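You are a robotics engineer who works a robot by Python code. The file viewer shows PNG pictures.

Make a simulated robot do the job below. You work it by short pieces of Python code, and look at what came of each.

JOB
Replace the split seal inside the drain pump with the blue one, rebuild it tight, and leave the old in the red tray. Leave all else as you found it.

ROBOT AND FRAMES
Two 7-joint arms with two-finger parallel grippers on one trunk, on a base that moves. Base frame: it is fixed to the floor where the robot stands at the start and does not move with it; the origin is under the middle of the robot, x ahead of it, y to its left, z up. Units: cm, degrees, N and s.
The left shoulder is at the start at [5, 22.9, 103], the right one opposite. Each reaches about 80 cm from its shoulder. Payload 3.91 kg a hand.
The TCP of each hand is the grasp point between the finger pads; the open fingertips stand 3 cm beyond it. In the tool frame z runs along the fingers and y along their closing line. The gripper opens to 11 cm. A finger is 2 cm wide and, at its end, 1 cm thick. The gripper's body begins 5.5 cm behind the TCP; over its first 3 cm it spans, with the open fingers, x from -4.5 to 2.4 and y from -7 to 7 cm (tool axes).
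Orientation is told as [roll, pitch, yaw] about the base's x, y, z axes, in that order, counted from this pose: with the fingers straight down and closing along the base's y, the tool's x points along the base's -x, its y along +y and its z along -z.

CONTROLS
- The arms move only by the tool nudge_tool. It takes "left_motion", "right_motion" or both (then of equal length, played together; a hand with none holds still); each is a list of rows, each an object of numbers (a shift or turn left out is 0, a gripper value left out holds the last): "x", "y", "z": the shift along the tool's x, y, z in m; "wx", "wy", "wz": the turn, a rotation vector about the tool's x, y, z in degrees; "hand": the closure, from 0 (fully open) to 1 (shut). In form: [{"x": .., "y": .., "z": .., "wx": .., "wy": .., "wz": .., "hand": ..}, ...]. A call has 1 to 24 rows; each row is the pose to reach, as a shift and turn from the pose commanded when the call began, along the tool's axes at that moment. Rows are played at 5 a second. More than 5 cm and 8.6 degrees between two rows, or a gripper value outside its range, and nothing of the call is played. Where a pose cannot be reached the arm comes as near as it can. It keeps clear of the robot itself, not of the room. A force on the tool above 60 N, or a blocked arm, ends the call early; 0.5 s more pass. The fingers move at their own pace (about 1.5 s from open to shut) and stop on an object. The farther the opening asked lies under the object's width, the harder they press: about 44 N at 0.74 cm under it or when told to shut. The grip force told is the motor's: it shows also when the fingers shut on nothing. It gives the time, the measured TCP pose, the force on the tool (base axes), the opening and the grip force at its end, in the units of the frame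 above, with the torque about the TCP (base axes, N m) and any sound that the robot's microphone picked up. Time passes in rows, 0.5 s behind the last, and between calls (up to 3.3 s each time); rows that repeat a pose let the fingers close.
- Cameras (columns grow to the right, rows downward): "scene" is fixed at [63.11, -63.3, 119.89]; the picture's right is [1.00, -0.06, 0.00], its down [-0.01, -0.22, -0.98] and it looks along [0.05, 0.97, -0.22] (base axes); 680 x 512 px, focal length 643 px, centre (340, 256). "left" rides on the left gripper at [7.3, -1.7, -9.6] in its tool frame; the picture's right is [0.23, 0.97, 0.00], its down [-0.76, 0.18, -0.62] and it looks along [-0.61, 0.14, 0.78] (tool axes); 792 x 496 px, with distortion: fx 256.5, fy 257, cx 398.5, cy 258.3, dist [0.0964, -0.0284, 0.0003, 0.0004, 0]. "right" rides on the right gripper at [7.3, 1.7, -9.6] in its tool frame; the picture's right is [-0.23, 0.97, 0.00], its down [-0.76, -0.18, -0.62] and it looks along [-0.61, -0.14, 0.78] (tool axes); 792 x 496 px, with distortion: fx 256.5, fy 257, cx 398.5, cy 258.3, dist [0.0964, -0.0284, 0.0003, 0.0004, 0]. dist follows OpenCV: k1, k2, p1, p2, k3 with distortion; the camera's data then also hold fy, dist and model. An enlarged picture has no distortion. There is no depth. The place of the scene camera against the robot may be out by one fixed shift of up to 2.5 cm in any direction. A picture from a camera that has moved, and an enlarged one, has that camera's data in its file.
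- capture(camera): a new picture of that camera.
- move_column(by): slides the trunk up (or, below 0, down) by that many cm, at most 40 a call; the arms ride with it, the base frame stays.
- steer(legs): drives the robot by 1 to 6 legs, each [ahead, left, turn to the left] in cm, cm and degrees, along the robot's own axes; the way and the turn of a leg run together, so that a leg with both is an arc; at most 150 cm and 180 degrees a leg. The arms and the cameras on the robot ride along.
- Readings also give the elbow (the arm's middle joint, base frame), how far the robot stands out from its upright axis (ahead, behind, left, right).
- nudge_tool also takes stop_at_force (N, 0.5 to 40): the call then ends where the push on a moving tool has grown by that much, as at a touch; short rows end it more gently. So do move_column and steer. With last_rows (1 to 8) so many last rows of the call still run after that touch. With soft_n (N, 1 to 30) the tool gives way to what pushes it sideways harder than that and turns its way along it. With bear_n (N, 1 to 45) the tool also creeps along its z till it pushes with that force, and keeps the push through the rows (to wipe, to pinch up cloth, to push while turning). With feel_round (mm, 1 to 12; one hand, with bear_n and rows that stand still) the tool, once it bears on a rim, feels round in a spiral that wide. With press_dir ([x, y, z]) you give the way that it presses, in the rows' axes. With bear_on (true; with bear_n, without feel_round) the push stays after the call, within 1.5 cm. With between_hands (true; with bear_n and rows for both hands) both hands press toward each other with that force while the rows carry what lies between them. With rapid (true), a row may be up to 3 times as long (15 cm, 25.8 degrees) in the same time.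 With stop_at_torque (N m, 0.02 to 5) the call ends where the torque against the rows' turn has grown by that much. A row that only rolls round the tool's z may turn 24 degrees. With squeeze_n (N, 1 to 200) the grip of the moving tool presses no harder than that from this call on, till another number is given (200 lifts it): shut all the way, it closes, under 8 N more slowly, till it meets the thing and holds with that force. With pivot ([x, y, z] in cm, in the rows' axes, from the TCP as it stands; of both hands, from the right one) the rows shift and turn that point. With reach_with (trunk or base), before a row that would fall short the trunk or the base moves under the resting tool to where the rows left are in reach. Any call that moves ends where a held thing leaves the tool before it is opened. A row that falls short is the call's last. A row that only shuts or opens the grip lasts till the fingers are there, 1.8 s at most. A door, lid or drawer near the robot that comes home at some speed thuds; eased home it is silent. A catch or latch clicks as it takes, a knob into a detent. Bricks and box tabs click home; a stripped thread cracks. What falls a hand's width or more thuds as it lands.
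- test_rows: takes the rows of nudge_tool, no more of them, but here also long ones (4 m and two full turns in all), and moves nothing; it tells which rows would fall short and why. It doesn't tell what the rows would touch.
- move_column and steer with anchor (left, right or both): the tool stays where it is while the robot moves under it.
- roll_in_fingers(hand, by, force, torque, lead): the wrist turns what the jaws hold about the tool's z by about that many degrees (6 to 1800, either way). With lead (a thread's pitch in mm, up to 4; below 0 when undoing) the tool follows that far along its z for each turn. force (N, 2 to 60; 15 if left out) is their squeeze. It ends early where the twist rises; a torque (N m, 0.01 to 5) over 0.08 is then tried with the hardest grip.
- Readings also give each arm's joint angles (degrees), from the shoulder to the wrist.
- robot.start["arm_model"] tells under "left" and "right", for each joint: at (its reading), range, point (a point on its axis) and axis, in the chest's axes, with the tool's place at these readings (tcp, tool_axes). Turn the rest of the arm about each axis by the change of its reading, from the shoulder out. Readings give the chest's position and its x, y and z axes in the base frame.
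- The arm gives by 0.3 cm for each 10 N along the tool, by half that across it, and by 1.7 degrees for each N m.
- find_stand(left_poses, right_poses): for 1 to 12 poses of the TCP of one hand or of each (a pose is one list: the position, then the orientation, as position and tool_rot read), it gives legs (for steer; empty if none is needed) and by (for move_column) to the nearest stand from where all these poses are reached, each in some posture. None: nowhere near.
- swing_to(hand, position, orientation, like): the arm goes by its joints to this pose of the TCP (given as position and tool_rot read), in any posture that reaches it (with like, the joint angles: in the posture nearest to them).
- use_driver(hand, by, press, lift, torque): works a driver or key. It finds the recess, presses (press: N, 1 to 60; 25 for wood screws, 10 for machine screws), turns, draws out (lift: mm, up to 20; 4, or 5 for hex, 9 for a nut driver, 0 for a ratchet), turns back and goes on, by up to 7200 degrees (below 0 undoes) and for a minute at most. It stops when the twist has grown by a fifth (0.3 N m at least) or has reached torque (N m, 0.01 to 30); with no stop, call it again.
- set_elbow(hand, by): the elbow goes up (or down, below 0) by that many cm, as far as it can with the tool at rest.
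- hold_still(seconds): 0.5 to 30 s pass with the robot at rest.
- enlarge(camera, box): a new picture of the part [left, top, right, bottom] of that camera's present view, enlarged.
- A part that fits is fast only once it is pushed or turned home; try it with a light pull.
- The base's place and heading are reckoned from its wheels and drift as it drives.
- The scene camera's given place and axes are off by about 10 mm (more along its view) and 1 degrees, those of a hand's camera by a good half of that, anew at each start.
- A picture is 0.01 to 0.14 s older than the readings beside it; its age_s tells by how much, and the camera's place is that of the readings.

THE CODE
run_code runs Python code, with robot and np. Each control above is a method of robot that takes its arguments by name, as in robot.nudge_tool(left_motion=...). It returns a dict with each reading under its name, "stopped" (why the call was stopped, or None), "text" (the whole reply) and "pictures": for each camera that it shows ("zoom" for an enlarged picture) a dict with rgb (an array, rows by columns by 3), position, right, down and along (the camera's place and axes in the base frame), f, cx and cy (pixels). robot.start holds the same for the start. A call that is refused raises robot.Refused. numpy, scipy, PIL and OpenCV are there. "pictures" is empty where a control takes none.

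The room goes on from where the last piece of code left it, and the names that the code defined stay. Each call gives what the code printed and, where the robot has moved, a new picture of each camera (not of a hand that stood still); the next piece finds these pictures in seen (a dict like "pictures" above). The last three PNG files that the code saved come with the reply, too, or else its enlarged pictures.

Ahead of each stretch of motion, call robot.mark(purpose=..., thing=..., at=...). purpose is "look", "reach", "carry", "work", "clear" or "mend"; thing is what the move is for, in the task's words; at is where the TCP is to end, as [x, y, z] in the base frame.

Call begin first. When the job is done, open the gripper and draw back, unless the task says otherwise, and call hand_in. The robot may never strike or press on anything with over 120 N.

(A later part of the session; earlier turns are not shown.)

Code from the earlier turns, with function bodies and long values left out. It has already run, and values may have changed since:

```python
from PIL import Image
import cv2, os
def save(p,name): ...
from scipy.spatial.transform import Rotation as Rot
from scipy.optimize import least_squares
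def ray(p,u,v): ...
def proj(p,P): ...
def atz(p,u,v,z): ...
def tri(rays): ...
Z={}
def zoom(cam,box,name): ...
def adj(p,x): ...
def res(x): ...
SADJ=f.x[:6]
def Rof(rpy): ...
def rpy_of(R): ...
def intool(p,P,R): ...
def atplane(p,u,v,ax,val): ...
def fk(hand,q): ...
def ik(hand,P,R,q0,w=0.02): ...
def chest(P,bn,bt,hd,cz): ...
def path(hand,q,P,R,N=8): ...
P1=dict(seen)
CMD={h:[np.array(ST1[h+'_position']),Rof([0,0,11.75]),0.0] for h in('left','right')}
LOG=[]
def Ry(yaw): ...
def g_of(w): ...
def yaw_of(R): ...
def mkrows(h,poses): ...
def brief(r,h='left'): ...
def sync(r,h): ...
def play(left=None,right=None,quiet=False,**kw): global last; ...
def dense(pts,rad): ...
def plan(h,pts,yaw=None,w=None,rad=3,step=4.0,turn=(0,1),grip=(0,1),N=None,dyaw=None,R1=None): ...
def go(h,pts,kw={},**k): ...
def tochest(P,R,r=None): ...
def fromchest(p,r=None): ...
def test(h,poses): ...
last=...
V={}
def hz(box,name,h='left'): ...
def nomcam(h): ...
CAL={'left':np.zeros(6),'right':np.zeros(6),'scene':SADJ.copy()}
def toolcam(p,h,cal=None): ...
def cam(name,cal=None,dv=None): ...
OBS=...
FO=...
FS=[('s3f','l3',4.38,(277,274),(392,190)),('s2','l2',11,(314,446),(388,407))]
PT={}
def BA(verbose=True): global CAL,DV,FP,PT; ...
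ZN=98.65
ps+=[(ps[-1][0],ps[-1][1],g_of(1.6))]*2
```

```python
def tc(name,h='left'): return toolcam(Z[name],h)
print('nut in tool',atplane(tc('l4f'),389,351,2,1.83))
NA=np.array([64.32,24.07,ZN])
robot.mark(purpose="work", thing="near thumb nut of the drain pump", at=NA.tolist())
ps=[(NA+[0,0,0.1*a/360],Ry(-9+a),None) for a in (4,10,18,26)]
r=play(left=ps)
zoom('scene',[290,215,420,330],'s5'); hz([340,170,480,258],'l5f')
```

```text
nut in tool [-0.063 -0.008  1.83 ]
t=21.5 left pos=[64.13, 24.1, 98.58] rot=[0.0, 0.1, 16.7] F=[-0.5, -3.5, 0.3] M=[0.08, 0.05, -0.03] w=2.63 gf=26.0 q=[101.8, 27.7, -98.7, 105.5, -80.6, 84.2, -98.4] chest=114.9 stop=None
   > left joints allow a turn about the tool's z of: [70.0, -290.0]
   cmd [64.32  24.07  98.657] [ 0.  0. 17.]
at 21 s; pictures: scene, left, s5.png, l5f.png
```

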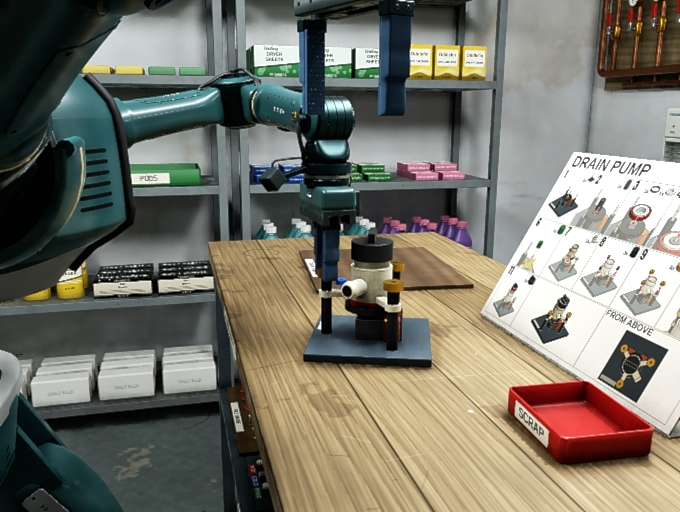

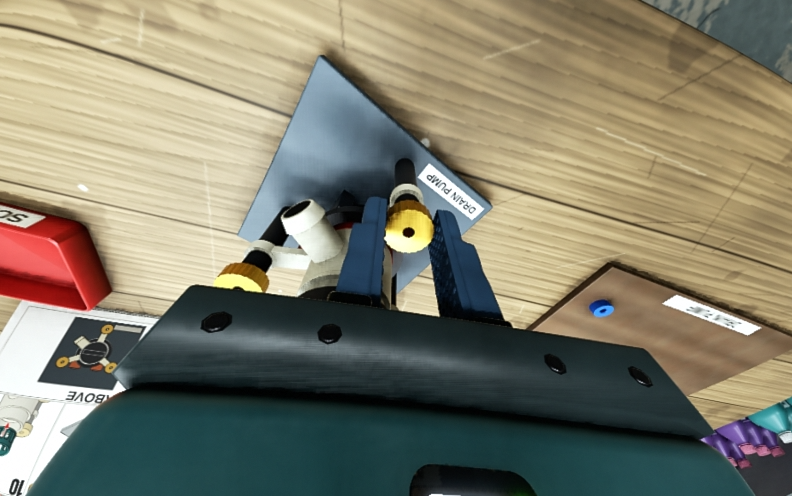

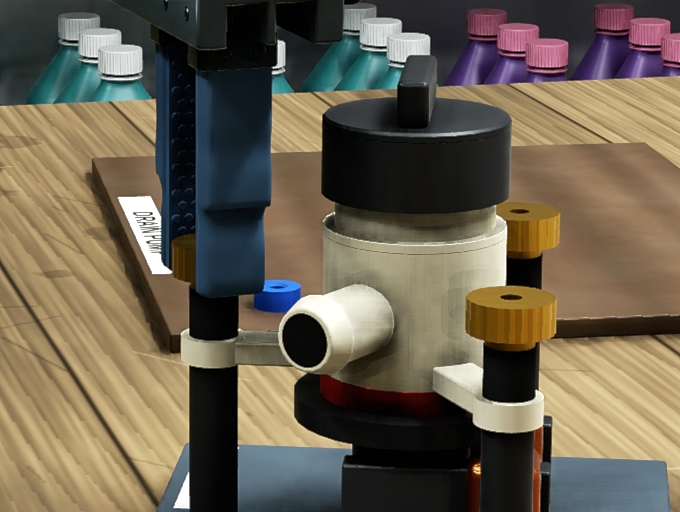

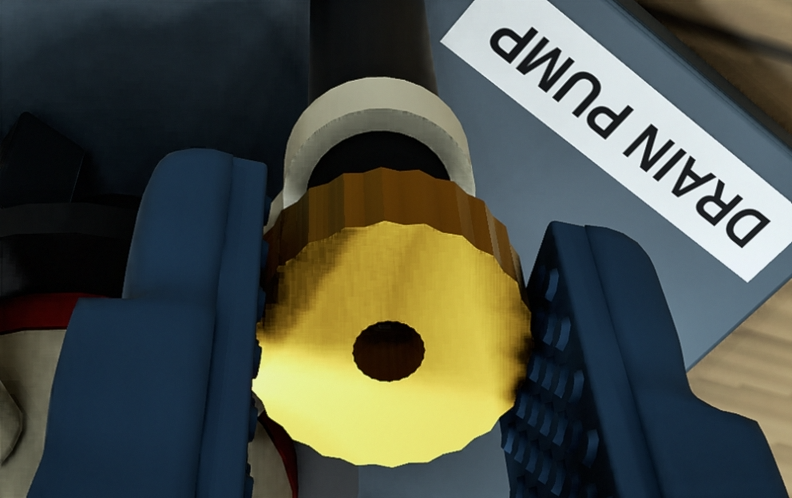

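```python
def rectify(c,center,z,half=2.0,n=480,ex=(1,0,0),ey=(0,1,0)):
    s=np.linspace(-half,half,n); X,Y=np.meshgrid(s,s)
    P=np.array([center[0],center[1],z])+X.reshape(-1,1)*np.array(ex)+Y.reshape(-1,1)*np.array(ey)
    uv=proj(c,P).astype(np.float32).reshape(n,n,2)
    return cv2.remap(c['rgb'],uv[...,0],uv[...,1],cv2.INTER_CUBIC)
def polar(c,center,z,r0=0.2,r1=1.5):
    th=np.radians(np.arange(0,360,0.25)); rr=np.linspace(r0,r1,200); T,Rr_=np.meshgrid(th,rr)
    P=np.stack([center[0]+Rr_*np.cos(T),center[1]+Rr_*np.sin(T),0*T+z],-1).reshape(-1,3)
    uv=proj(c,P).astype(np.float32).reshape(200,-1,2); return cv2.remap(c['rgb'],uv[...,0],uv[...,1],cv2.INTER_CUBIC)
a=polar(tc('l4f'),(-.063,-.008),1.83,1.1,1.5); b=polar(tc('l5f'),(-.063,-.008),1.83,1.1,1.5)
Image.fromarray(np.vstack([a,b])).save('cmp.png')
```

```text
at 21 s; pictures: cmp.png
```

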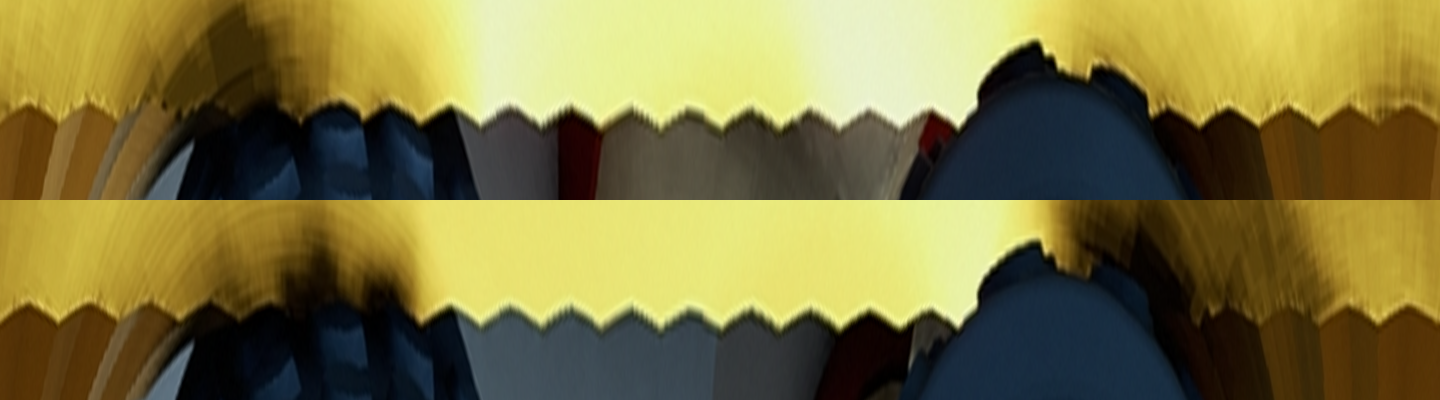

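```python
def roll(axis,y0,y1,z0,z1,off=(0,0),g=None,maxs=23.0):
    n=int(np.ceil(abs(y1-y0)/maxs))+1
    wts=np.ones(n); wts[0]=wts[-1]=0.5; f=np.cumsum(wts)/wts.sum(); ps=[]
    for u in f:
        R=Ry(y0+(y1-y0)*u); ps.append((np.array([axis[0],axis[1],z0+(z1-z0)*u])-R@[off[0],off[1],0],R,g))
    return ps
AX={'A':np.array([64.38,24.05])}
ps=roll(AX['A'],17,261,98.657,98.657+0.15*244/360,off=(-0.063,0))
print(test('left',ps))
r=play(left=ps,stop_at_torque=0.3)
zoom('scene',[300,245,360,305],'s6'); hz([340,170,480,258],'l6f')
```

```text
left hand would fall short: row 9, 10, 11, 12 (row 9: joint 7 at its end (1 is at the shoulder); short by 0.0 cm and 97.0 degrees; another posture of the arm reaches the last pose; with reach_with the robot looks for a place from which the rows are in reach)
t=24.6 left pos=[64.47, 24.04, 98.7] rot=[0.0, 0.0, -98.9] F=[-0.6, -0.6, -0.8] M=[-0.01, 0.02, -0.01] w=2.63 gf=25.9 q=[115.7, 23.9, -115.3, 105.5, -70.2, 71.2, 142.4] chest=114.87 stop=None
   > left joints allow a turn about the tool's z of: [310.0, -50.0]
   cmd [64.39  24.112 98.759] [  0.   0. -99.]
at 25 s; pictures: scene, left, s6.png, l6f.png
```

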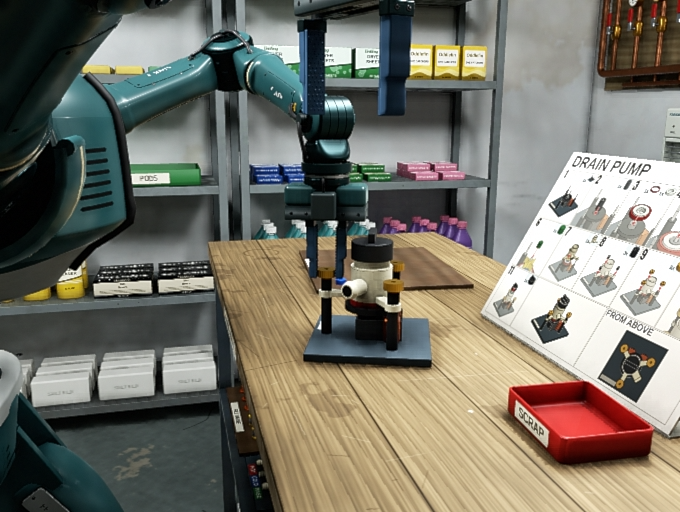

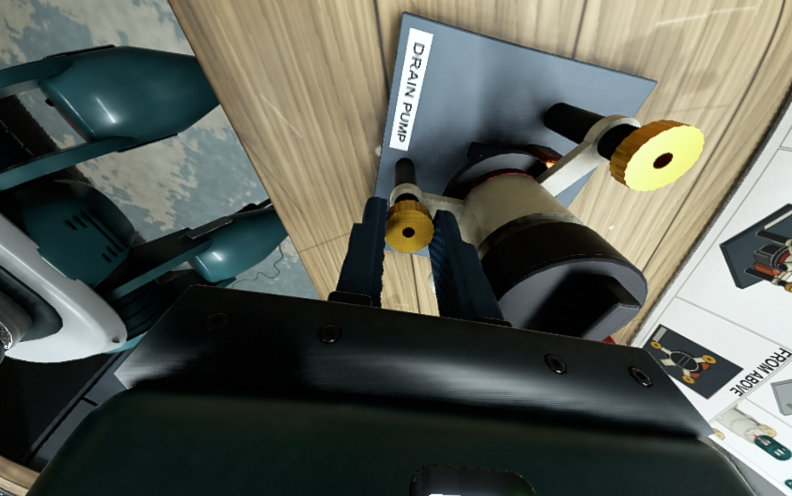

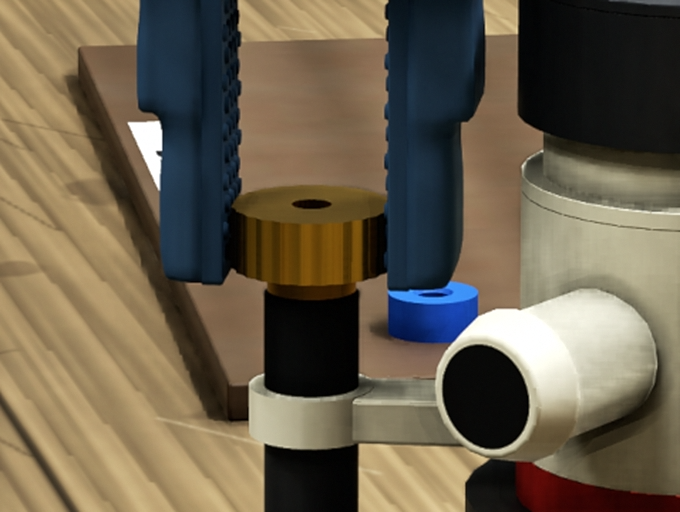

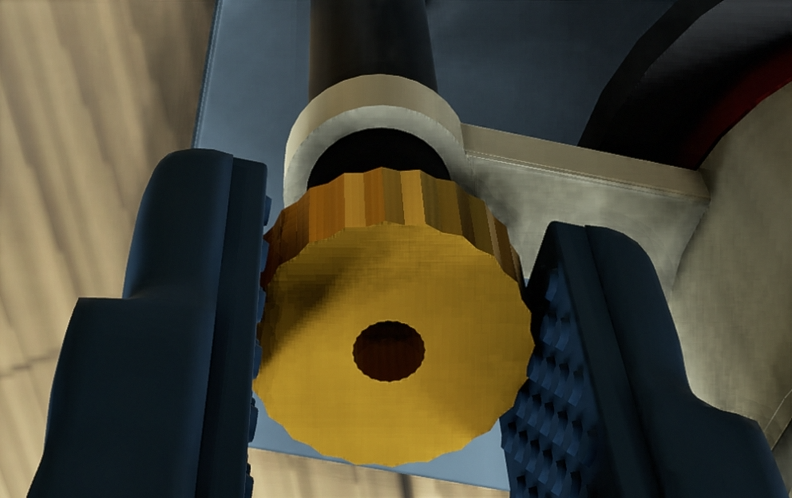

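```python
def blob(p,u,v,rad,dark=True,frac=0.5):
    g=p['rgb'].astype(float).sum(2); u0,v0=int(u),int(v); ru,rv=(rad if np.ndim(rad) else (rad,rad))
    sub=g[v0-rv:v0+rv+1,u0-ru:u0+ru+1]; lo,hi=np.percentile(sub,5),np.percentile(sub,75)
    w=np.clip((hi-sub)/(hi-lo),0,1); w=np.clip((w-0.3)/0.4,0,1)
    yy,xx=np.mgrid[v0-rv:v0+rv+1,u0-ru:u0+ru+1]; return (w*xx).sum()/w.sum(),(w*yy).sum()/w.sum()
a=blob(Z['s3f'],306,352,(32,11)); b=blob(Z['s6'],312,204,(27,9)); print(a,b)
za=atplane(cam('s3f'),*a,1,24.1); zb=atplane(cam('s6'),*b,1,24.1); print(za,zb,(zb[2]-za[2])/0.75)
print('finger outer', atplane(cam('s6'),485,70,1,24.1), atplane(cam('s6'),139,70,1,24.1),'cap',atplane(cam('s6'),519,70,1,23.3))
```

```text
(np.float64(305.86941393355596), np.float64(352.20388780572557)) (np.float64(311.2622544452995), np.float64(203.80528980517641))
[64.317 24.1   96.833] [64.313 24.1   96.909] 0.10107283371839533
finger outer [67.184 24.1   99.163] [61.479 24.1   99.204] cap [67.693 23.3   99.34 ]
at 25 s; pictures: none, as the robot has not moved
```

```python
AX['A']=np.array([64.37,24.04]); TURN={'A':270.,'B':0.,'C':0.}; PITCH=0.1; WO=3.1
def unscrew(k,ycur,ya,yb,n,pull=0.13):
    for i in range(n):
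        z=ZN+PITCH*TURN[k]/360
        if ycur is not None:
            P,R,_=CMD['left']
            ps=[(P,R,g_of(WO))]+roll(AX[k],ycur,ya,z,z,g=g_of(WO)); ps+=[(ps[-1][0],ps[-1][1],g_of(1.6))]
            r=play(left=ps,quiet=True,stop_at_torque=0.3); f0=r['left_contact_force']
            if r['stopped']: brief(r); return r
        else: f0=None
        ps=roll(AX[k],ya,yb,z,z+PITCH*(yb-ya)/360+pull)
        r=play(left=ps,quiet=True,stop_at_torque=0.5); ycur=yb
        if r['stopped']: brief(r); return r
        TURN[k]+=yb-ya; print(k,'turns',round(TURN[k]/360,2),'t',r['clock'],'F grip',f0,'F end',r['left_contact_force'],'M',r['left_moment'],'w',r['left_gripper_width'],'j7',r['left_joint angles'][6])
        if r['left_contact_force'][2]>-2.0: print('light'); break
    return r
r=unscrew('A',261,-35,275,1)
zoom('scene',[300,245,360,305],'s7')
b=blob(Z['s7'],312,198,(27,10)); print(b,atplane(cam('s7'),*b,1,24.1)); brief(r)
```

```text
A turns 1.61 t 33.1 F grip [0.2, 0.8, 2.3] F end [0.0, -3.5, -0.6] M [0.0, -0.06, -0.04] w 2.63 j7 156.4
light
(np.float64(311.17581124049775), np.float64(198.58228010697215)) [64.311 24.1   96.998]
t=33.1 left pos=[64.39, 24.0, 98.95] rot=[0.1, -0.1, -84.7] F=[0.0, -3.5, -0.6] M=[0.0, -0.06, -0.04] w=2.63 gf=25.2 q=[116.3, 23.8, -115.9, 105.6, -69.6, 70.4, 156.4] chest=115.07 stop=None
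   > left joints allow a turn about the tool's z of: [330.0, -40.0]
at 33 s; pictures: scene, left, s7.png
```

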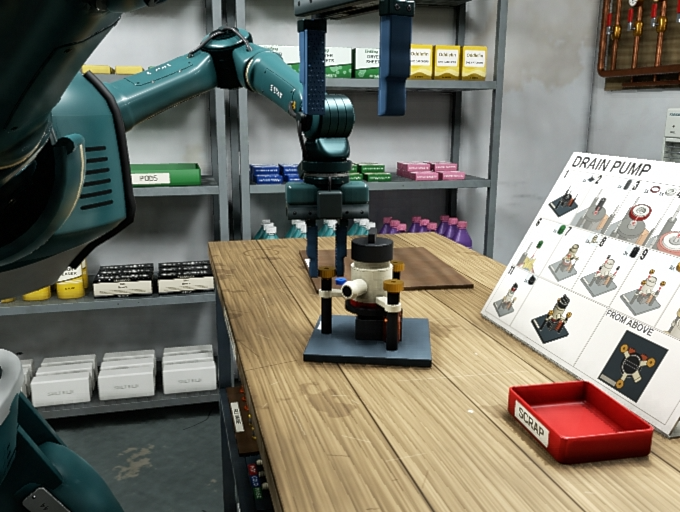

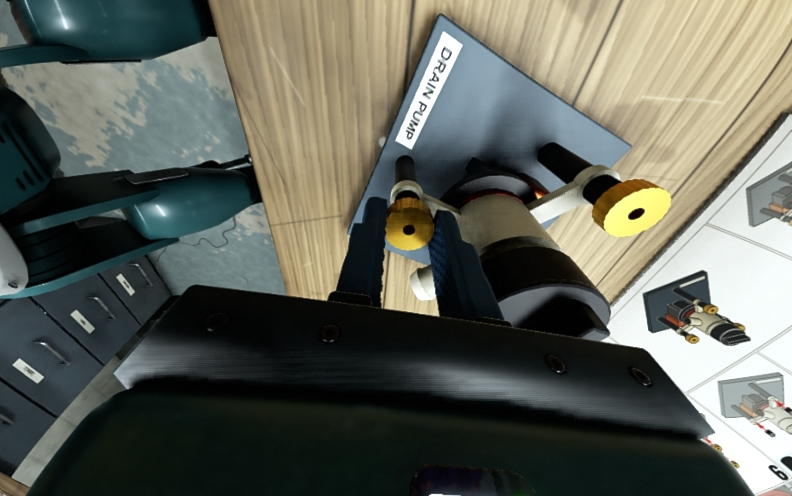

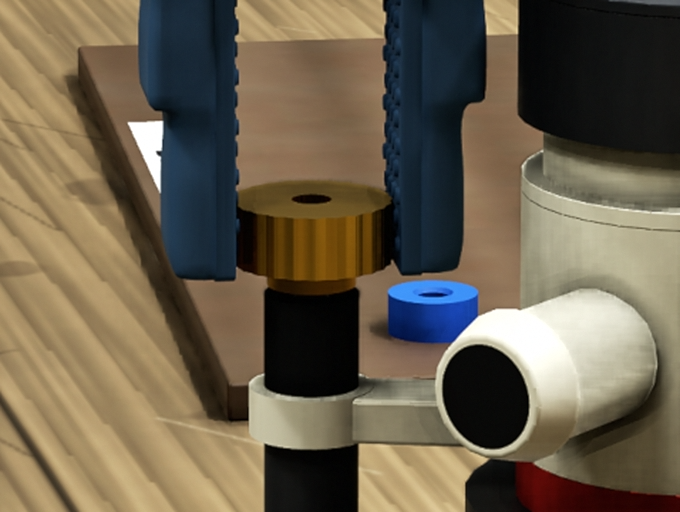

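```python
def szoom(P,name,half=28,keep=True):
    sc=adj(robot.start['pictures']['scene'],CAL['scene']); u,v=proj(sc,P)[0]
    p=robot.enlarge(camera='scene',box=[int(u-half),int(v-half),int(u+half),int(v+half)])['pictures']['zoom']; Z[name]=p; V.pop(name,None)
    if keep: save(p,name+'.png')
    return cam(name)
def nutz(k,zexp):
    P=np.array([PT[k][0],PT[k][1],zexp]); c=szoom(P,'nz'); u,v=proj(c,P)[0]
    g=cv2.blur(c['rgb'].astype(float).sum(2),(25,5)); v0=int(v)-16; col=g[v0:int(v)+10,int(round(u))]
    b=blob(c,u,v0+int(col.argmin()),(28,9)); return atplane(c,*b,1,PT[k][1])[2]
def unscrew(k,ycur,ya,yb,n,pull=0.2,vis=True):
    for i in range(n):
        z=ZN+PITCH*TURN[k]/360
        if ycur is not None:
            P,R,_=CMD['left']
            ps=[(P,R,g_of(WO))]+roll(AX[k],ycur,ya,z,z,g=g_of(WO)); ps+=[(ps[-1][0],ps[-1][1],g_of(1.6))]
            r=play(left=ps,quiet=True,stop_at_torque=0.3); f0=r['left_contact_force']
            if r['stopped']: brief(r); return r
        else: f0=None
        ps=roll(AX[k],ya,yb,z,z+PITCH*(yb-ya)/360+pull)
        r=play(left=ps,quiet=True,stop_at_torque=0.5); ycur=yb
        if r['stopped']: brief(r); return r
        TURN[k]+=yb-ya; ze=96.83+PITCH*TURN[k]/360; ex=nutz(k,ze)-ze if vis else 0
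        print(k,'turns',round(TURN[k]/360,2),'t',r['clock'],'F grip',f0,'F end',r['left_contact_force'],'M',r['left_moment'],'w',r['left_gripper_width'],'j7',r['left_joint angles'][6],'extra rise',round(ex,3))
        if r['left_contact_force'][2]>-1.3 or abs(ex)>0.07: print('check'); break
    return r
r=unscrew('A',275,-35,275,4)
```

```text
A turns 2.47 t 41.5 F grip [-0.3, 0.3, -0.5] F end [-1.5, 0.4, -6.5] M [0.0, -0.03, -0.02] w 2.59 j7 155.6 extra rise 0.001
Traceback (most recent call last):
  File "code32", line 27, in <module>
    r=unscrew('A',275,-35,275,4)
  File "code32", line 17, in unscrew
    r=play(left=ps,quiet=True,stop_at_torque=0.3); f0=r['left_contact_force']
  File "code16", line 27, in play
    r=robot.nudge_tool(**a,**kw); last=r
Refused: row 2 steps farther than a row can; nothing moved
at 41 s; pictures: scene, nz.png
```

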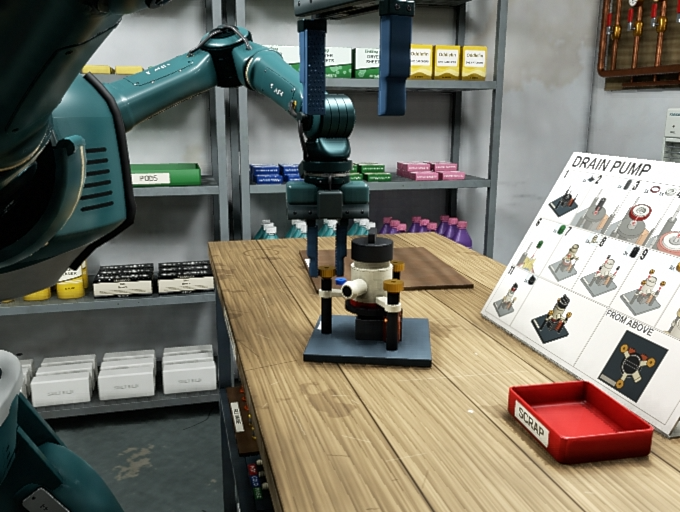

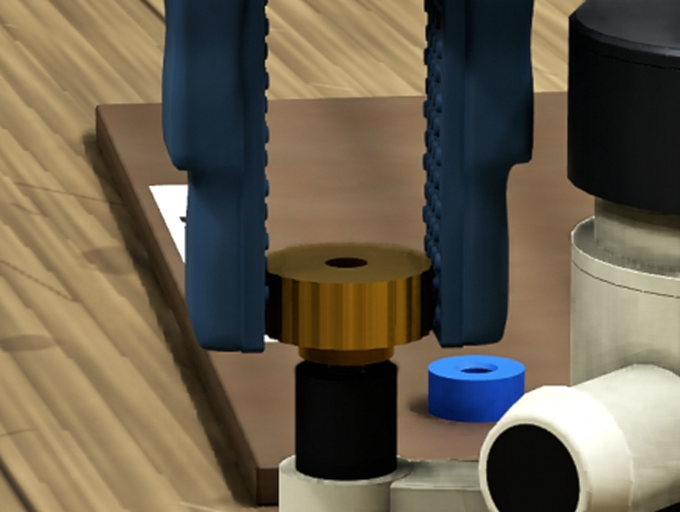

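```python
def unscrew(k,ycur,ya,yb,n,pull=0.2,vis=True):
    for i in range(n):
        z=ZN+PITCH*TURN[k]/360
        if ycur is not None:
            P,R,_=CMD['left']
            ps=[(P,R,g_of(WO))]+roll(AX[k],ycur,ya,P[2],z,g=g_of(WO)); ps+=[(ps[-1][0],ps[-1][1],g_of(1.6))]
            r=play(left=ps,quiet=True,stop_at_torque=0.3); f0=r['left_contact_force']
            if r['stopped']: brief(r); return r
        else: f0=None
        ps=roll(AX[k],ya,yb,z,z+PITCH*(yb-ya)/360+pull)
        r=play(left=ps,quiet=True,stop_at_torque=0.5); ycur=yb
        if r['stopped']: brief(r); return r
        TURN[k]+=yb-ya; ze=96.83+PITCH*TURN[k]/360; ex=nutz(k,ze)-ze if vis else 0
        print(k,'turns',round(TURN[k]/360,2),'t',r['clock'],'F grip',f0,'F end',r['left_contact_force'],'M',r['left_moment'],'w',r['left_gripper_width'],'j7',r['left_joint angles'][6],'extra rise',round(ex,3))
        if r['left_contact_force'][2]>-1.3 or abs(ex)>0.07: print('check'); break
    return r
r=unscrew('A',275,-35,275,5)
```

```text
A turns 3.33 t 49.6 F grip [0.9, 0.2, 1.1] F end [-1.0, -1.2, -3.9] M [0.0, -0.04, -0.04] w 2.57 j7 155.8 extra rise 0.0
A turns 4.19 t 57.5 F grip [1.0, -0.6, 0.2] F end [-0.3, -0.1, -0.7] M [-0.02, 0.05, 0.0] w 2.6 j7 155.8 extra rise 0.279
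check
at 58 s; pictures: scene, left, nz.png
```

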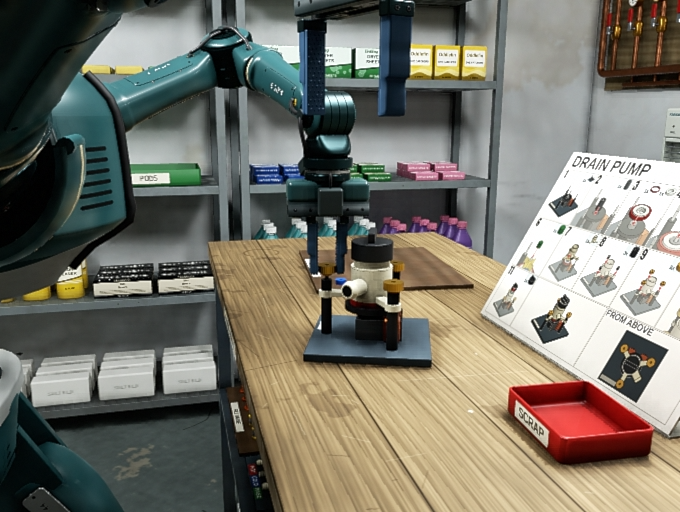

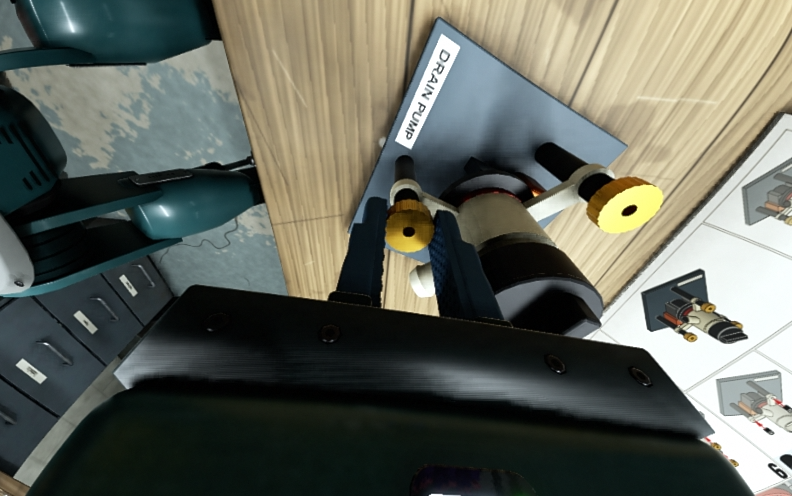

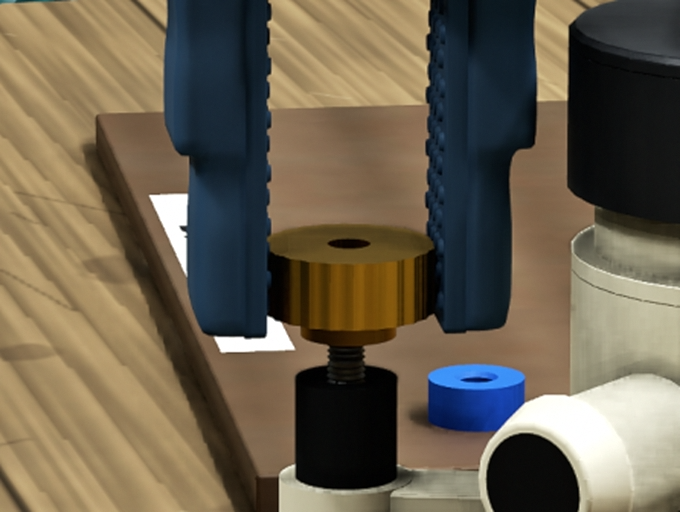

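```python
c=cam('l2s'); m1=atz(c,296,77,86.75); m1b=atz(c,780,83,86.75); print(m1,m1b)
mv=(m1b-m1)[:2]; mv/=np.linalg.norm(mv); mu=np.array([mv[1],-mv[0]]); print(mu,np.degrees(np.arctan2(mu[1],mu[0])))
def mat(u,v): return m1[:2]+u*mu+v*mv
print('seal uv',(PT['seal'][:2]-m1[:2])@mu,(PT['seal'][:2]-m1[:2])@mv)
SPOT={'nA':mat(10.5,10.4),'nB':mat(10.5,6.6),'nC':mat(10.5,2.8)}; print(SPOT)
def xyz(p,z): return np.array([p[0],p[1],z])
def plan2(h,pts,**k):
    ps=plan(h,pts,**k); return ps
s=SPOT['nA']; robot.mark(purpose="carry", thing="near thumb nut, to the mat", at=xyz(s,89.93).tolist())
ps=plan('left',[xyz(AX['A'],104),xyz(s,98),xyz(s,90.6)],dyaw=-150,turn=(0.02,0.92),rad=3)
print(len(ps)); t=test('left',ps[:24]); print(t)
if t.startswith('every') and len(ps)<=24:
    r=play(left=ps); hz([300,130,520,280],'l8')
```

```text
[63.244 48.626 86.75 ] [61.876 60.466 86.75 ]
[0.993 0.115] 6.591868045857996
seal uv 4.993260131256085 3.4942227133708297
{'nA': array([72.481, 60.163]), 'nB': array([72.917, 56.388]), 'nC': array([73.353, 52.613])}
24
every row is in reach
t=62.7 left pos=[72.44, 60.32, 90.64] rot=[-0.3, 0.0, 125.1] F=[-0.7, 0.4, -0.3] M=[0.01, 0.01, 0.0] w=2.6 gf=25.7 q=[93.9, 46.3, -109.7, 58.4, -78.8, 76.9, -56.3] chest=114.98 stop=None
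   > left joints allow a turn about the tool's z of: [110.0, -230.0]
   cmd [72.481 60.163 90.6  ] [  0.   0. 125.]
at 63 s; pictures: scene, left, l8.png
```

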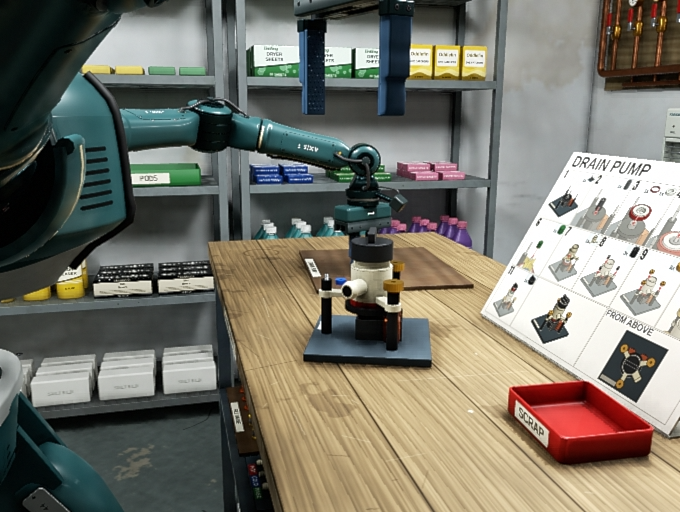

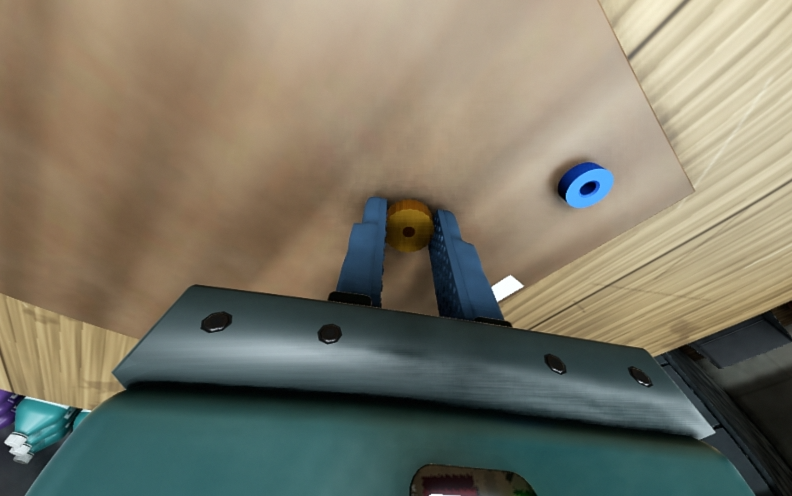

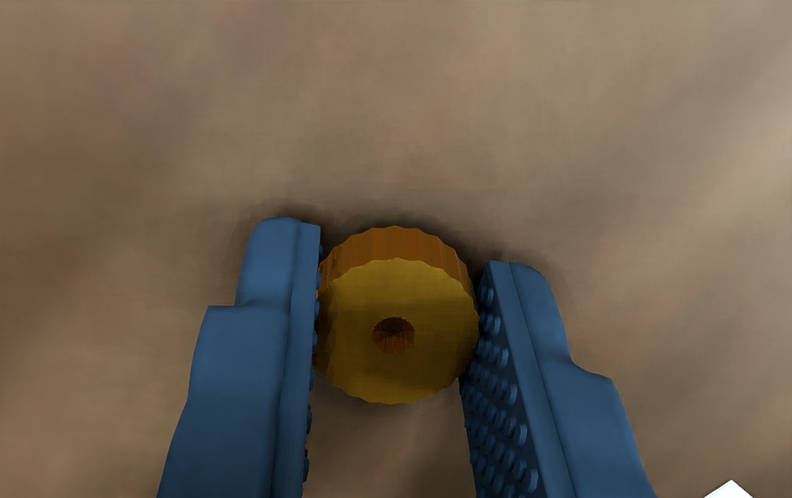

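```python
hz([540,140,710,240],'l8s')
def down(dz,step=0.15,force=2.5,h='left',**kw):
    P,R,_=CMD[h]; n=int(np.ceil(abs(dz)/step))
    return play(**{h:[(P-[0,0,dz*(i+1)/n],R,None) for i in range(n)]},stop_at_force=force,**kw)
r=down(1.0,step=0.17)
```

```text
t=64.3 left pos=[72.55, 60.18, 90.1] rot=[-0.3, 0.0, 125.1] F=[0.5, -0.2, 0.3] M=[0.02, -0.01, 0.0] w=2.6 gf=25.6 q=[93.3, 46.3, -109.7, 58.4, -78.9, 76.4, -56.1] chest=114.98 stop=stopped in row 5 (left hand): the force on the tool changed by as much as was asked; the commanded pose now lies on the row's line, as far along as the tool got
   > left joints allow a turn about the tool's z of: [110.0, -230.0]
   > stopped in row 5 (left hand): the force on the tool changed by as much as was asked; the commanded pose now lies on the row's line, as far along as the tool got
   cmd [72.55 60.18 90.1 ] [ -0.3   0.  125.1]
at 64 s; pictures: scene, left, l8s.png
```

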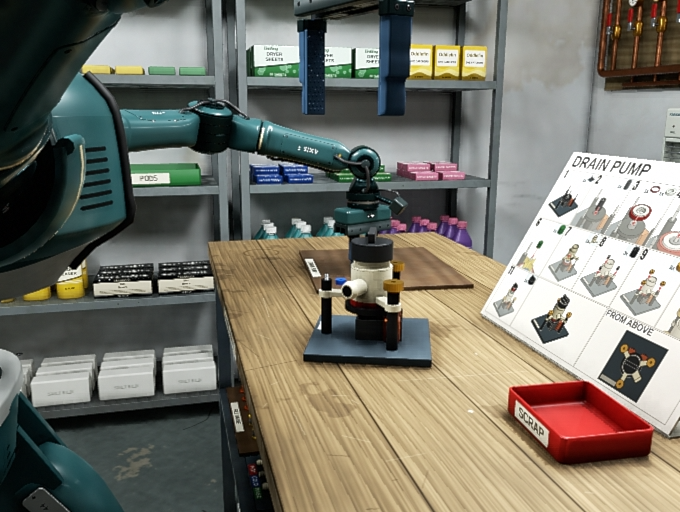

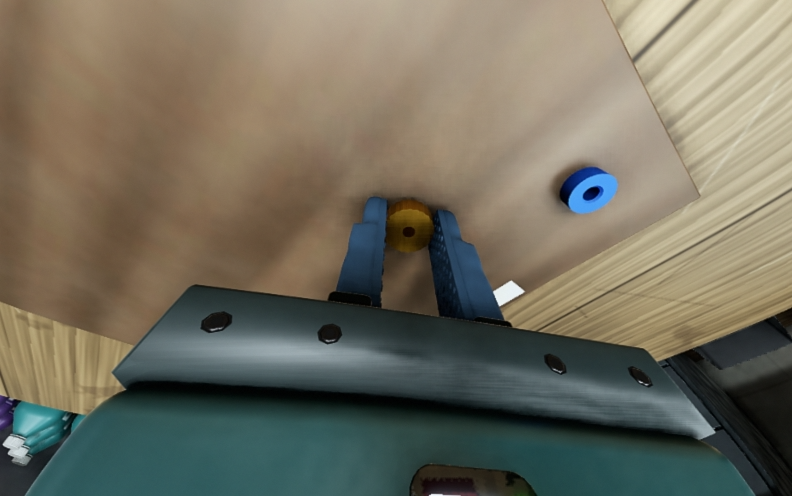

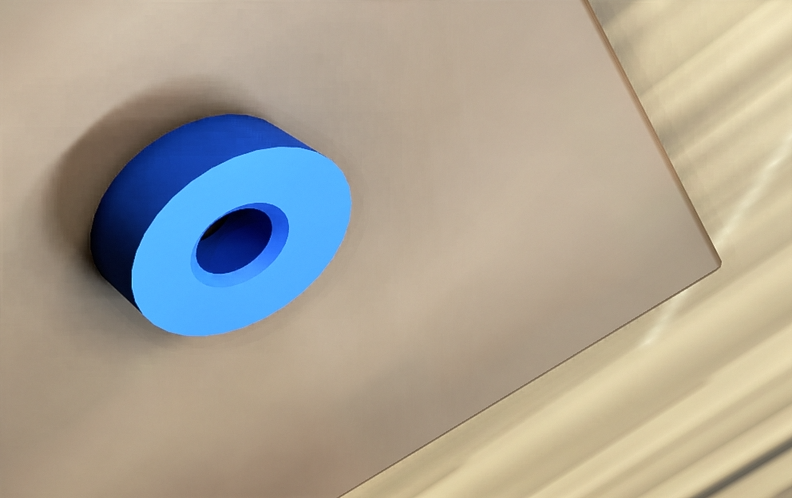

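```python
CMD['left'][0]=np.array([72.481,60.163,90.07]); CMD['left'][1]=Ry(125)
def play(left=None,right=None,quiet=False,**kw):
    global last
    a={}
    if left is not None: a['left_motion']=mkrows('left',left)
    if right is not None: a['right_motion']=mkrows('right',right)
    r=robot.nudge_tool(**a,**kw); last=r
    for h,ps in(('left',left),('right',right)):
        if ps is None: continue
        if r['stopped'] and "on the row's line" in r['stopped'] and not kw.get('last_rows'):
            Pm=np.array(r[h+'_position']); Rm=Rof(r[h+'_tool_rot']); al=[(CMD[h][0],CMD[h][1],None)]+list(ps); best=None
            for p,q in zip(al,al[1:]):
                rv=Rot.from_matrix(p[1].T@q[1]).as_rotvec()
                for u in np.linspace(0,1,41):
                    P=np.array(p[0])*(1-u)+np.array(q[0])*u; R=p[1]@Rot.from_rotvec(rv*u).as_matrix()
                    e=np.sum((P-Pm)**2)+np.degrees(Rot.from_matrix(R.T@Rm).magnitude())**2*0.3
                    if best is None or e<best[0]: best=(e,P,R)
            CMD[h][0],CMD[h][1]=best[1],best[2]
        elif r['stopped'] or 'bear_n' in kw or 'soft_n' in kw: sync(r,h)
        else: CMD[h][0]=np.array(ps[-1][0],float); CMD[h][1]=ps[-1][1]
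        gs=[p[2] for p in ps if p[2] is not None]
        if gs: CMD[h][2]=gs[-1]
        LOG.append((h,CMD[h][0].copy(),CMD[h][1].copy(),{k:v for k,v in r.items() if k!='pictures'},{k:v for k,v in r['pictures'].get(h,{}).items() if k!='rgb'}))
        if not quiet: brief(r,h); print('   cmd',CMD[h][0],rpy_of(CMD[h][1]))
    return r
OBS['l8s']=dict(seal=(240,245))
BA()
c=szoom([64.32,24.1,95.5],'stud',half=20)
```

```text
l1 1.2; l2 0.5; l3 0.4; l3f 0.1; l3p 0.3; r1 0.6; s0 0.7; s3 0.4; s3f 0.2; l2s 0.4; L1 0.4; R1 0.2; L3 0.8; l8s 0.0; l3f [ 0.3 -0.1]; l3f [0.9 0.4]; l3f [ 0.6 -2.4]; fl [0.7 0. ]; fl [-1.5 10.7]; fr [-1.7  0.2]; fr [-0.8 -1.3]; s3f [-1.4  0.4  1.2 -0.9]; s2 [-0.4  0.1  1.5 -0.9]; 
cost 26.301511743570458 {'left': array([-0.264, -0.451,  0.05 , -0.275, -0.102,  0.858]), 'right': array([ 0.113, -0.049, -0.291,  0.183, -0.026, -0.052]), 'scene': array([-1.199, -0.603, -0.836, -0.392, -0.179,  0.461])} [0.967 0.074 3.001 0.824]
A [64.311 24.106 96.86 ]
B [72.887 17.187 96.862]
C [74.594 28.055 96.847]
L1 [63.052 25.62  87.452]
L2 [64.047 32.118 87.451]
L3 [65.439 31.928 87.454]
L4 [64.408 25.434 87.453]
c1 [63.597 32.736 87.312]
c2 [61.064 16.114 87.334]
c3 [77.571 13.603 87.296]
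c4 [80.226 30.232 87.319]
seal [67.756 52.51  87.752]
spot [62.126 24.846 86.188]
[ 51.385  40.91  125.9    11.75 ] [ 0.016 -0.034 -0.024 -0.065 -0.017 -0.073]
[ 62.  31. 114.  -5.] [-0.018  0.062 -0.012  0.047 -0.027 -0.029]
[ 64.3  24.3 101.6  -9. ] [ 0.001 -0.026  0.045  0.077  0.024  0.12 ]
[ 72.481  60.163  90.6   125.   ] [ 0.005  0.013 -0.007  0.006 -0.003 -0.002]
[ 66.6    9.84 121.54  11.75] [-0.002 -0.002  0.005 -0.006 -0.001  0.003]
at 64 s; pictures: stud.png
```

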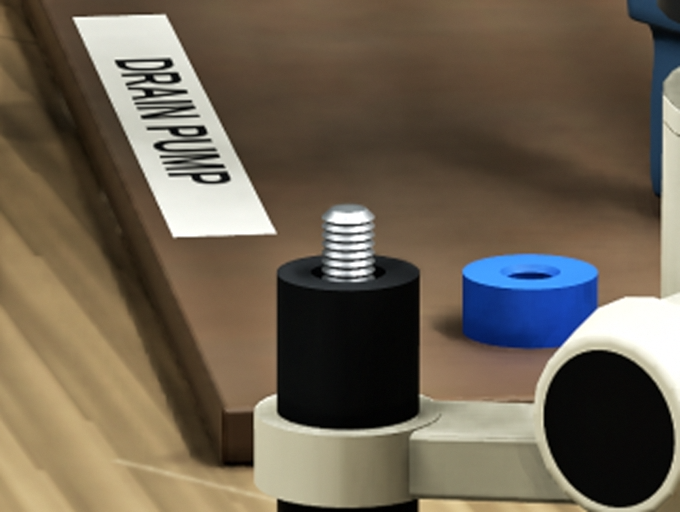

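```python
PUT={'nA':(CMD['left'][0].copy(),125)}
def opengo(w,pts,h='left',kw={},**k):
    """open to w where the hand stands, then flow on through pts"""
    P,R,g=CMD[h]; CMD[h][2]=g_of(w); ps=[(P.copy(),R,g_of(w))]+plan(h,pts,**k)
    for i in range(0,len(ps),24): r=play(**{h:ps[i:i+24]},**kw)
    return r
AX['B']=PT['B'][:2]+[0.05,-0.06]; AX['C']=PT['C'][:2]+[0.05,-0.06]
s=SPOT['nA']
robot.mark(purpose="reach", thing="right-hand thumb nut of the drain pump", at=xyz(AX['B'],101.3).tolist())
r=opengo(3.6,[xyz(s,99),[73.5,36,109],xyz(AX['B'],109),xyz(AX['B'],101.3)],dyaw=-145,turn=(0.02,0.95),rad=4,step=4.7)
hz([340,150,480,238],'l9f'); szoom(xyz(AX['B'],97.5),'s9',half=30)
```

```text
t=69.6 left pos=[72.77, 17.22, 101.39] rot=[0.1, -0.2, -20.0] F=[-1.3, -0.6, 0.5] M=[-0.02, 0.03, -0.02] w=3.6 gf=0.0 q=[101.4, 8.5, -96.3, 76.9, -78.2, 88.0, -144.1] chest=114.94 stop=None
   > left joints allow a turn about the tool's z of: [20.0, -340.0]
   cmd [ 72.937  17.127 101.3  ] [  0.   0. -20.]
at 70 s; pictures: scene, left, l9f.png, s9.png
```

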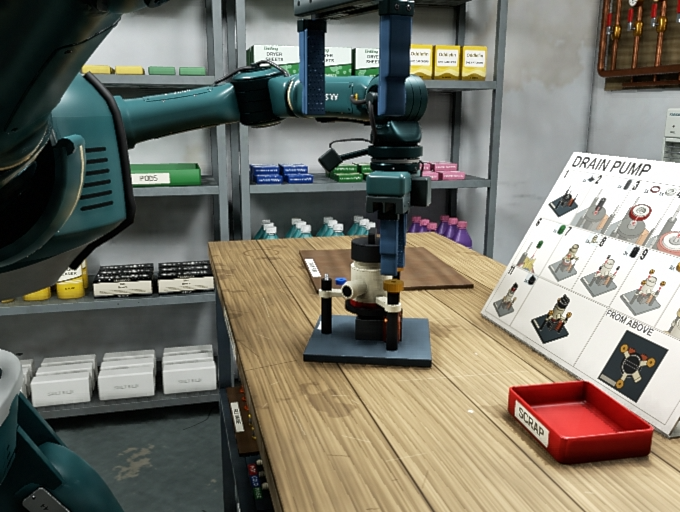

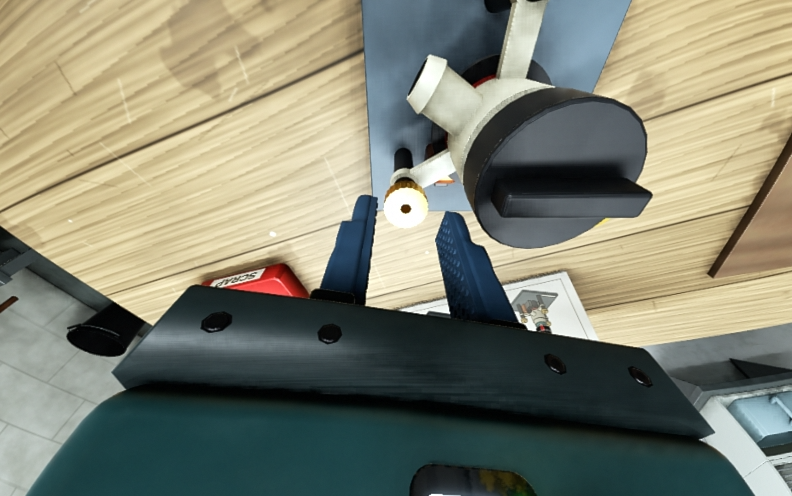

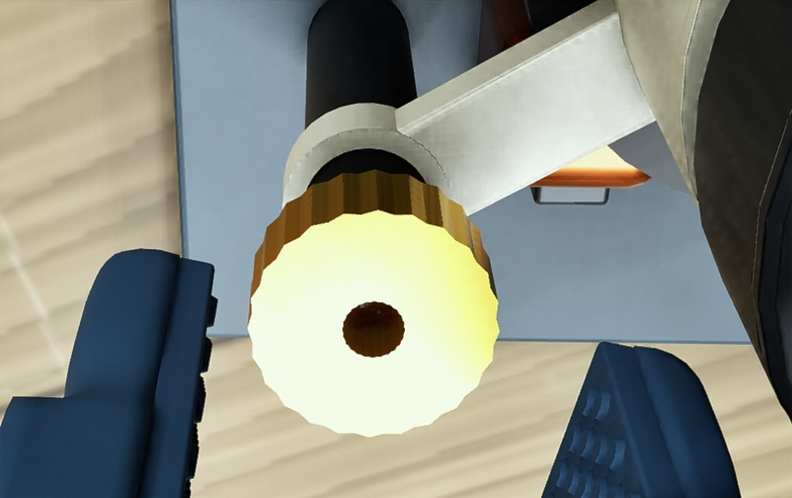

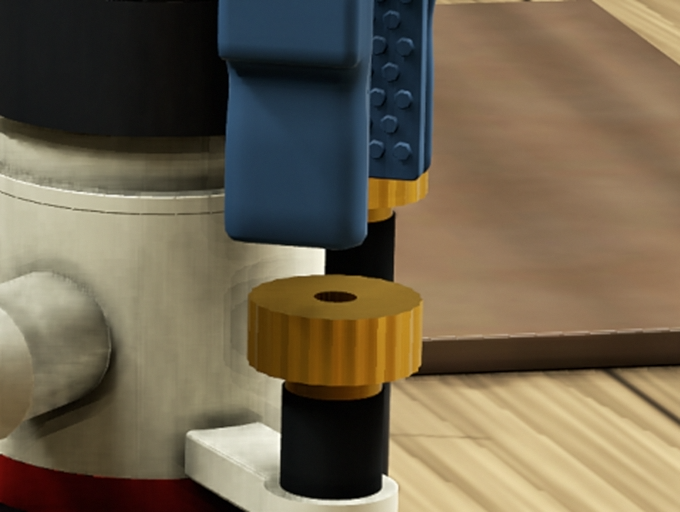

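```python
print(atz(cam('l9f'),373.5,329,96.86), atz(cam('l3f'),365.5,196.5,96.86))
print(tri([ray(cam('l9f'),373.5,329),ray(cam('s9'),335,296.5)]))
P,R,_=CMD['left']; print(proj(cam('s9'),np.array([P+R@[0,-(1.8+.83),3],P+R@[-.967,1.8+.075,3]])))
for e in LOG[-14:]:
    if e[4]:
        q=toolcam({},'left',{'left':np.zeros(6)}); print(e[1],round(yaw_of(e[2])),np.array(e[3]['left_position'])-e[1], e[4]['position']-(e[1]+e[2]@q['position']))
```

```text
[72.999 17.024 96.86 ] [64.288 24.125 96.86 ]
(array([72.903, 17.027, 96.933]), [0.051, 0.051])
[[302.362 248.38 ]
 [428.112 183.26 ]]
at 70 s; pictures: none, as the robot has not moved
```

```python
AX['B']=np.array([72.97,17.05])
def gripat(P,w_open,w_shut,N=4,h='left',**kw):
    k={a:kw.pop(a) for a in('yaw','dyaw') if a in kw}
    ps=plan(h,[P],w=w_open,N=N,**k); ps+=[(ps[-1][0],ps[-1][1],g_of(w_shut))]
    return play(**{h:ps},**kw)
robot.mark(purpose="reach", thing="right-hand thumb nut of the drain pump", at=xyz(AX['B'],ZN).tolist())
r=gripat(xyz(AX['B'],ZN),3.6,1.6,dyaw=-12)
hz([340,170,480,258],'l10f'); b=blob(Z['l10f'],389,351,(45,38)); print(b,atplane(tc('l10f'),*b,2,1.8))
```

```text
t=71.9 left pos=[73.13, 17.13, 98.55] rot=[0.1, -0.2, -32.1] F=[0.5, 0.6, 0.0] M=[0.04, 0.01, -0.01] w=2.55 gf=25.9 q=[98.4, 8.4, -97.1, 77.2, -80.7, 86.1, -155.8] chest=114.94 stop=None
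   > left joints allow a turn about the tool's z of: [10.0, -350.0]
   cmd [72.97 17.05 98.65] [  0.   0. -32.]
(np.float64(389.94745560181445), np.float64(345.38111101361005)) [ 0.017 -0.019  1.8  ]
at 72 s; pictures: scene, left, l10f.png
```

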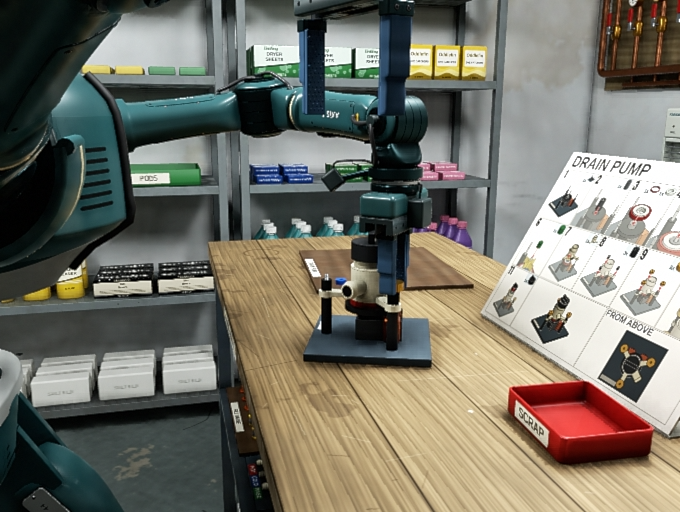

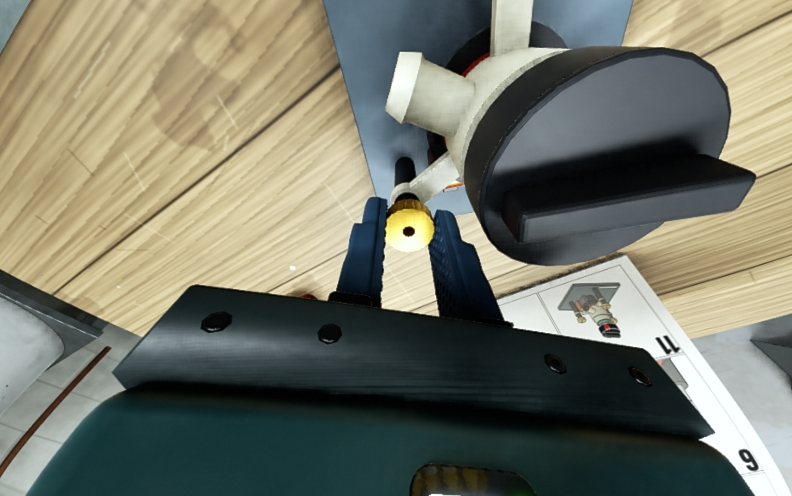

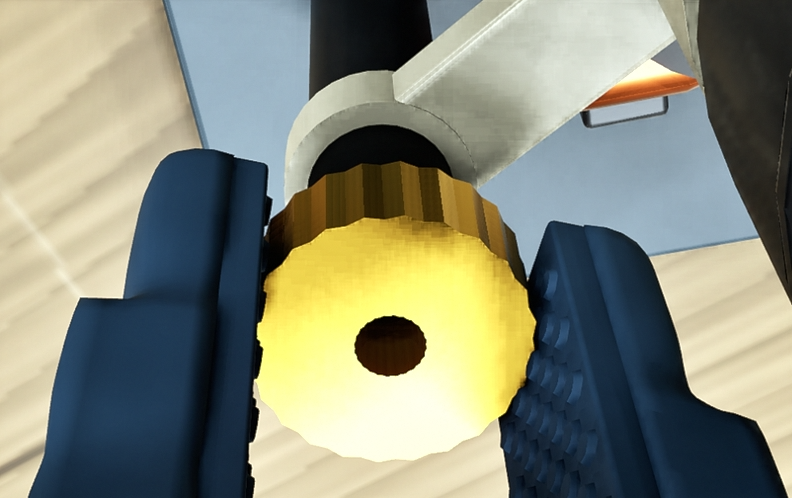

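```python
def unscrew(k,ycur,ya,yb,n,pull=0.2,vis=True):
    for i in range(n):
        z=ZN+PITCH*TURN[k]/360
        if ycur is not None:
            P,R,_=CMD['left']
            ps=[(P,R,g_of(WO))]+roll(AX[k],ycur,ya,P[2],z,g=g_of(WO)); ps+=[(ps[-1][0],ps[-1][1],g_of(1.6))]
            r=play(left=ps,quiet=True,stop_at_torque=0.3); f0=r['left_contact_force']
            if r['stopped']: brief(r); return r
        else: f0=None
        pl=pull if TURN[k]+yb-ya>3*360 else 0
        ps=roll(AX[k],ya,yb,z,z+PITCH*(yb-ya)/360+pl)
        r=play(left=ps,quiet=True,stop_at_torque=0.7); ycur=yb
        if r['stopped']: brief(r); return r
        TURN[k]+=yb-ya; ze=PT[k][2]+0.01+PITCH*TURN[k]/360; ex=nutz(k,ze)-ze if vis else 0
        print(k,'turns',round(TURN[k]/360,2),'t',r['clock'],'F grip',f0,'F end',r['left_contact_force'],'M',r['left_moment'],'w',r['left_gripper_width'],'j7',r['left_joint angles'][6],'extra rise',round(ex,3))
        if (pl and r['left_contact_force'][2]>-1.3) or abs(ex)>0.07 or np.hypot(*r['left_contact_force'][:2])>8: print('check'); break
    return r
robot.mark(purpose="work", thing="right-hand thumb nut of the drain pump", at=xyz(AX['B'],ZN+0.6).tolist())
r=unscrew('B',None,-32,275,1)
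```

```text
B turns 0.85 t 75.7 F grip None F end [0.4, 0.5, -0.3] M [-0.01, -0.02, 0.04] w 2.57 j7 144.7 extra rise -0.008
at 76 s; pictures: scene, left, nz.png
```

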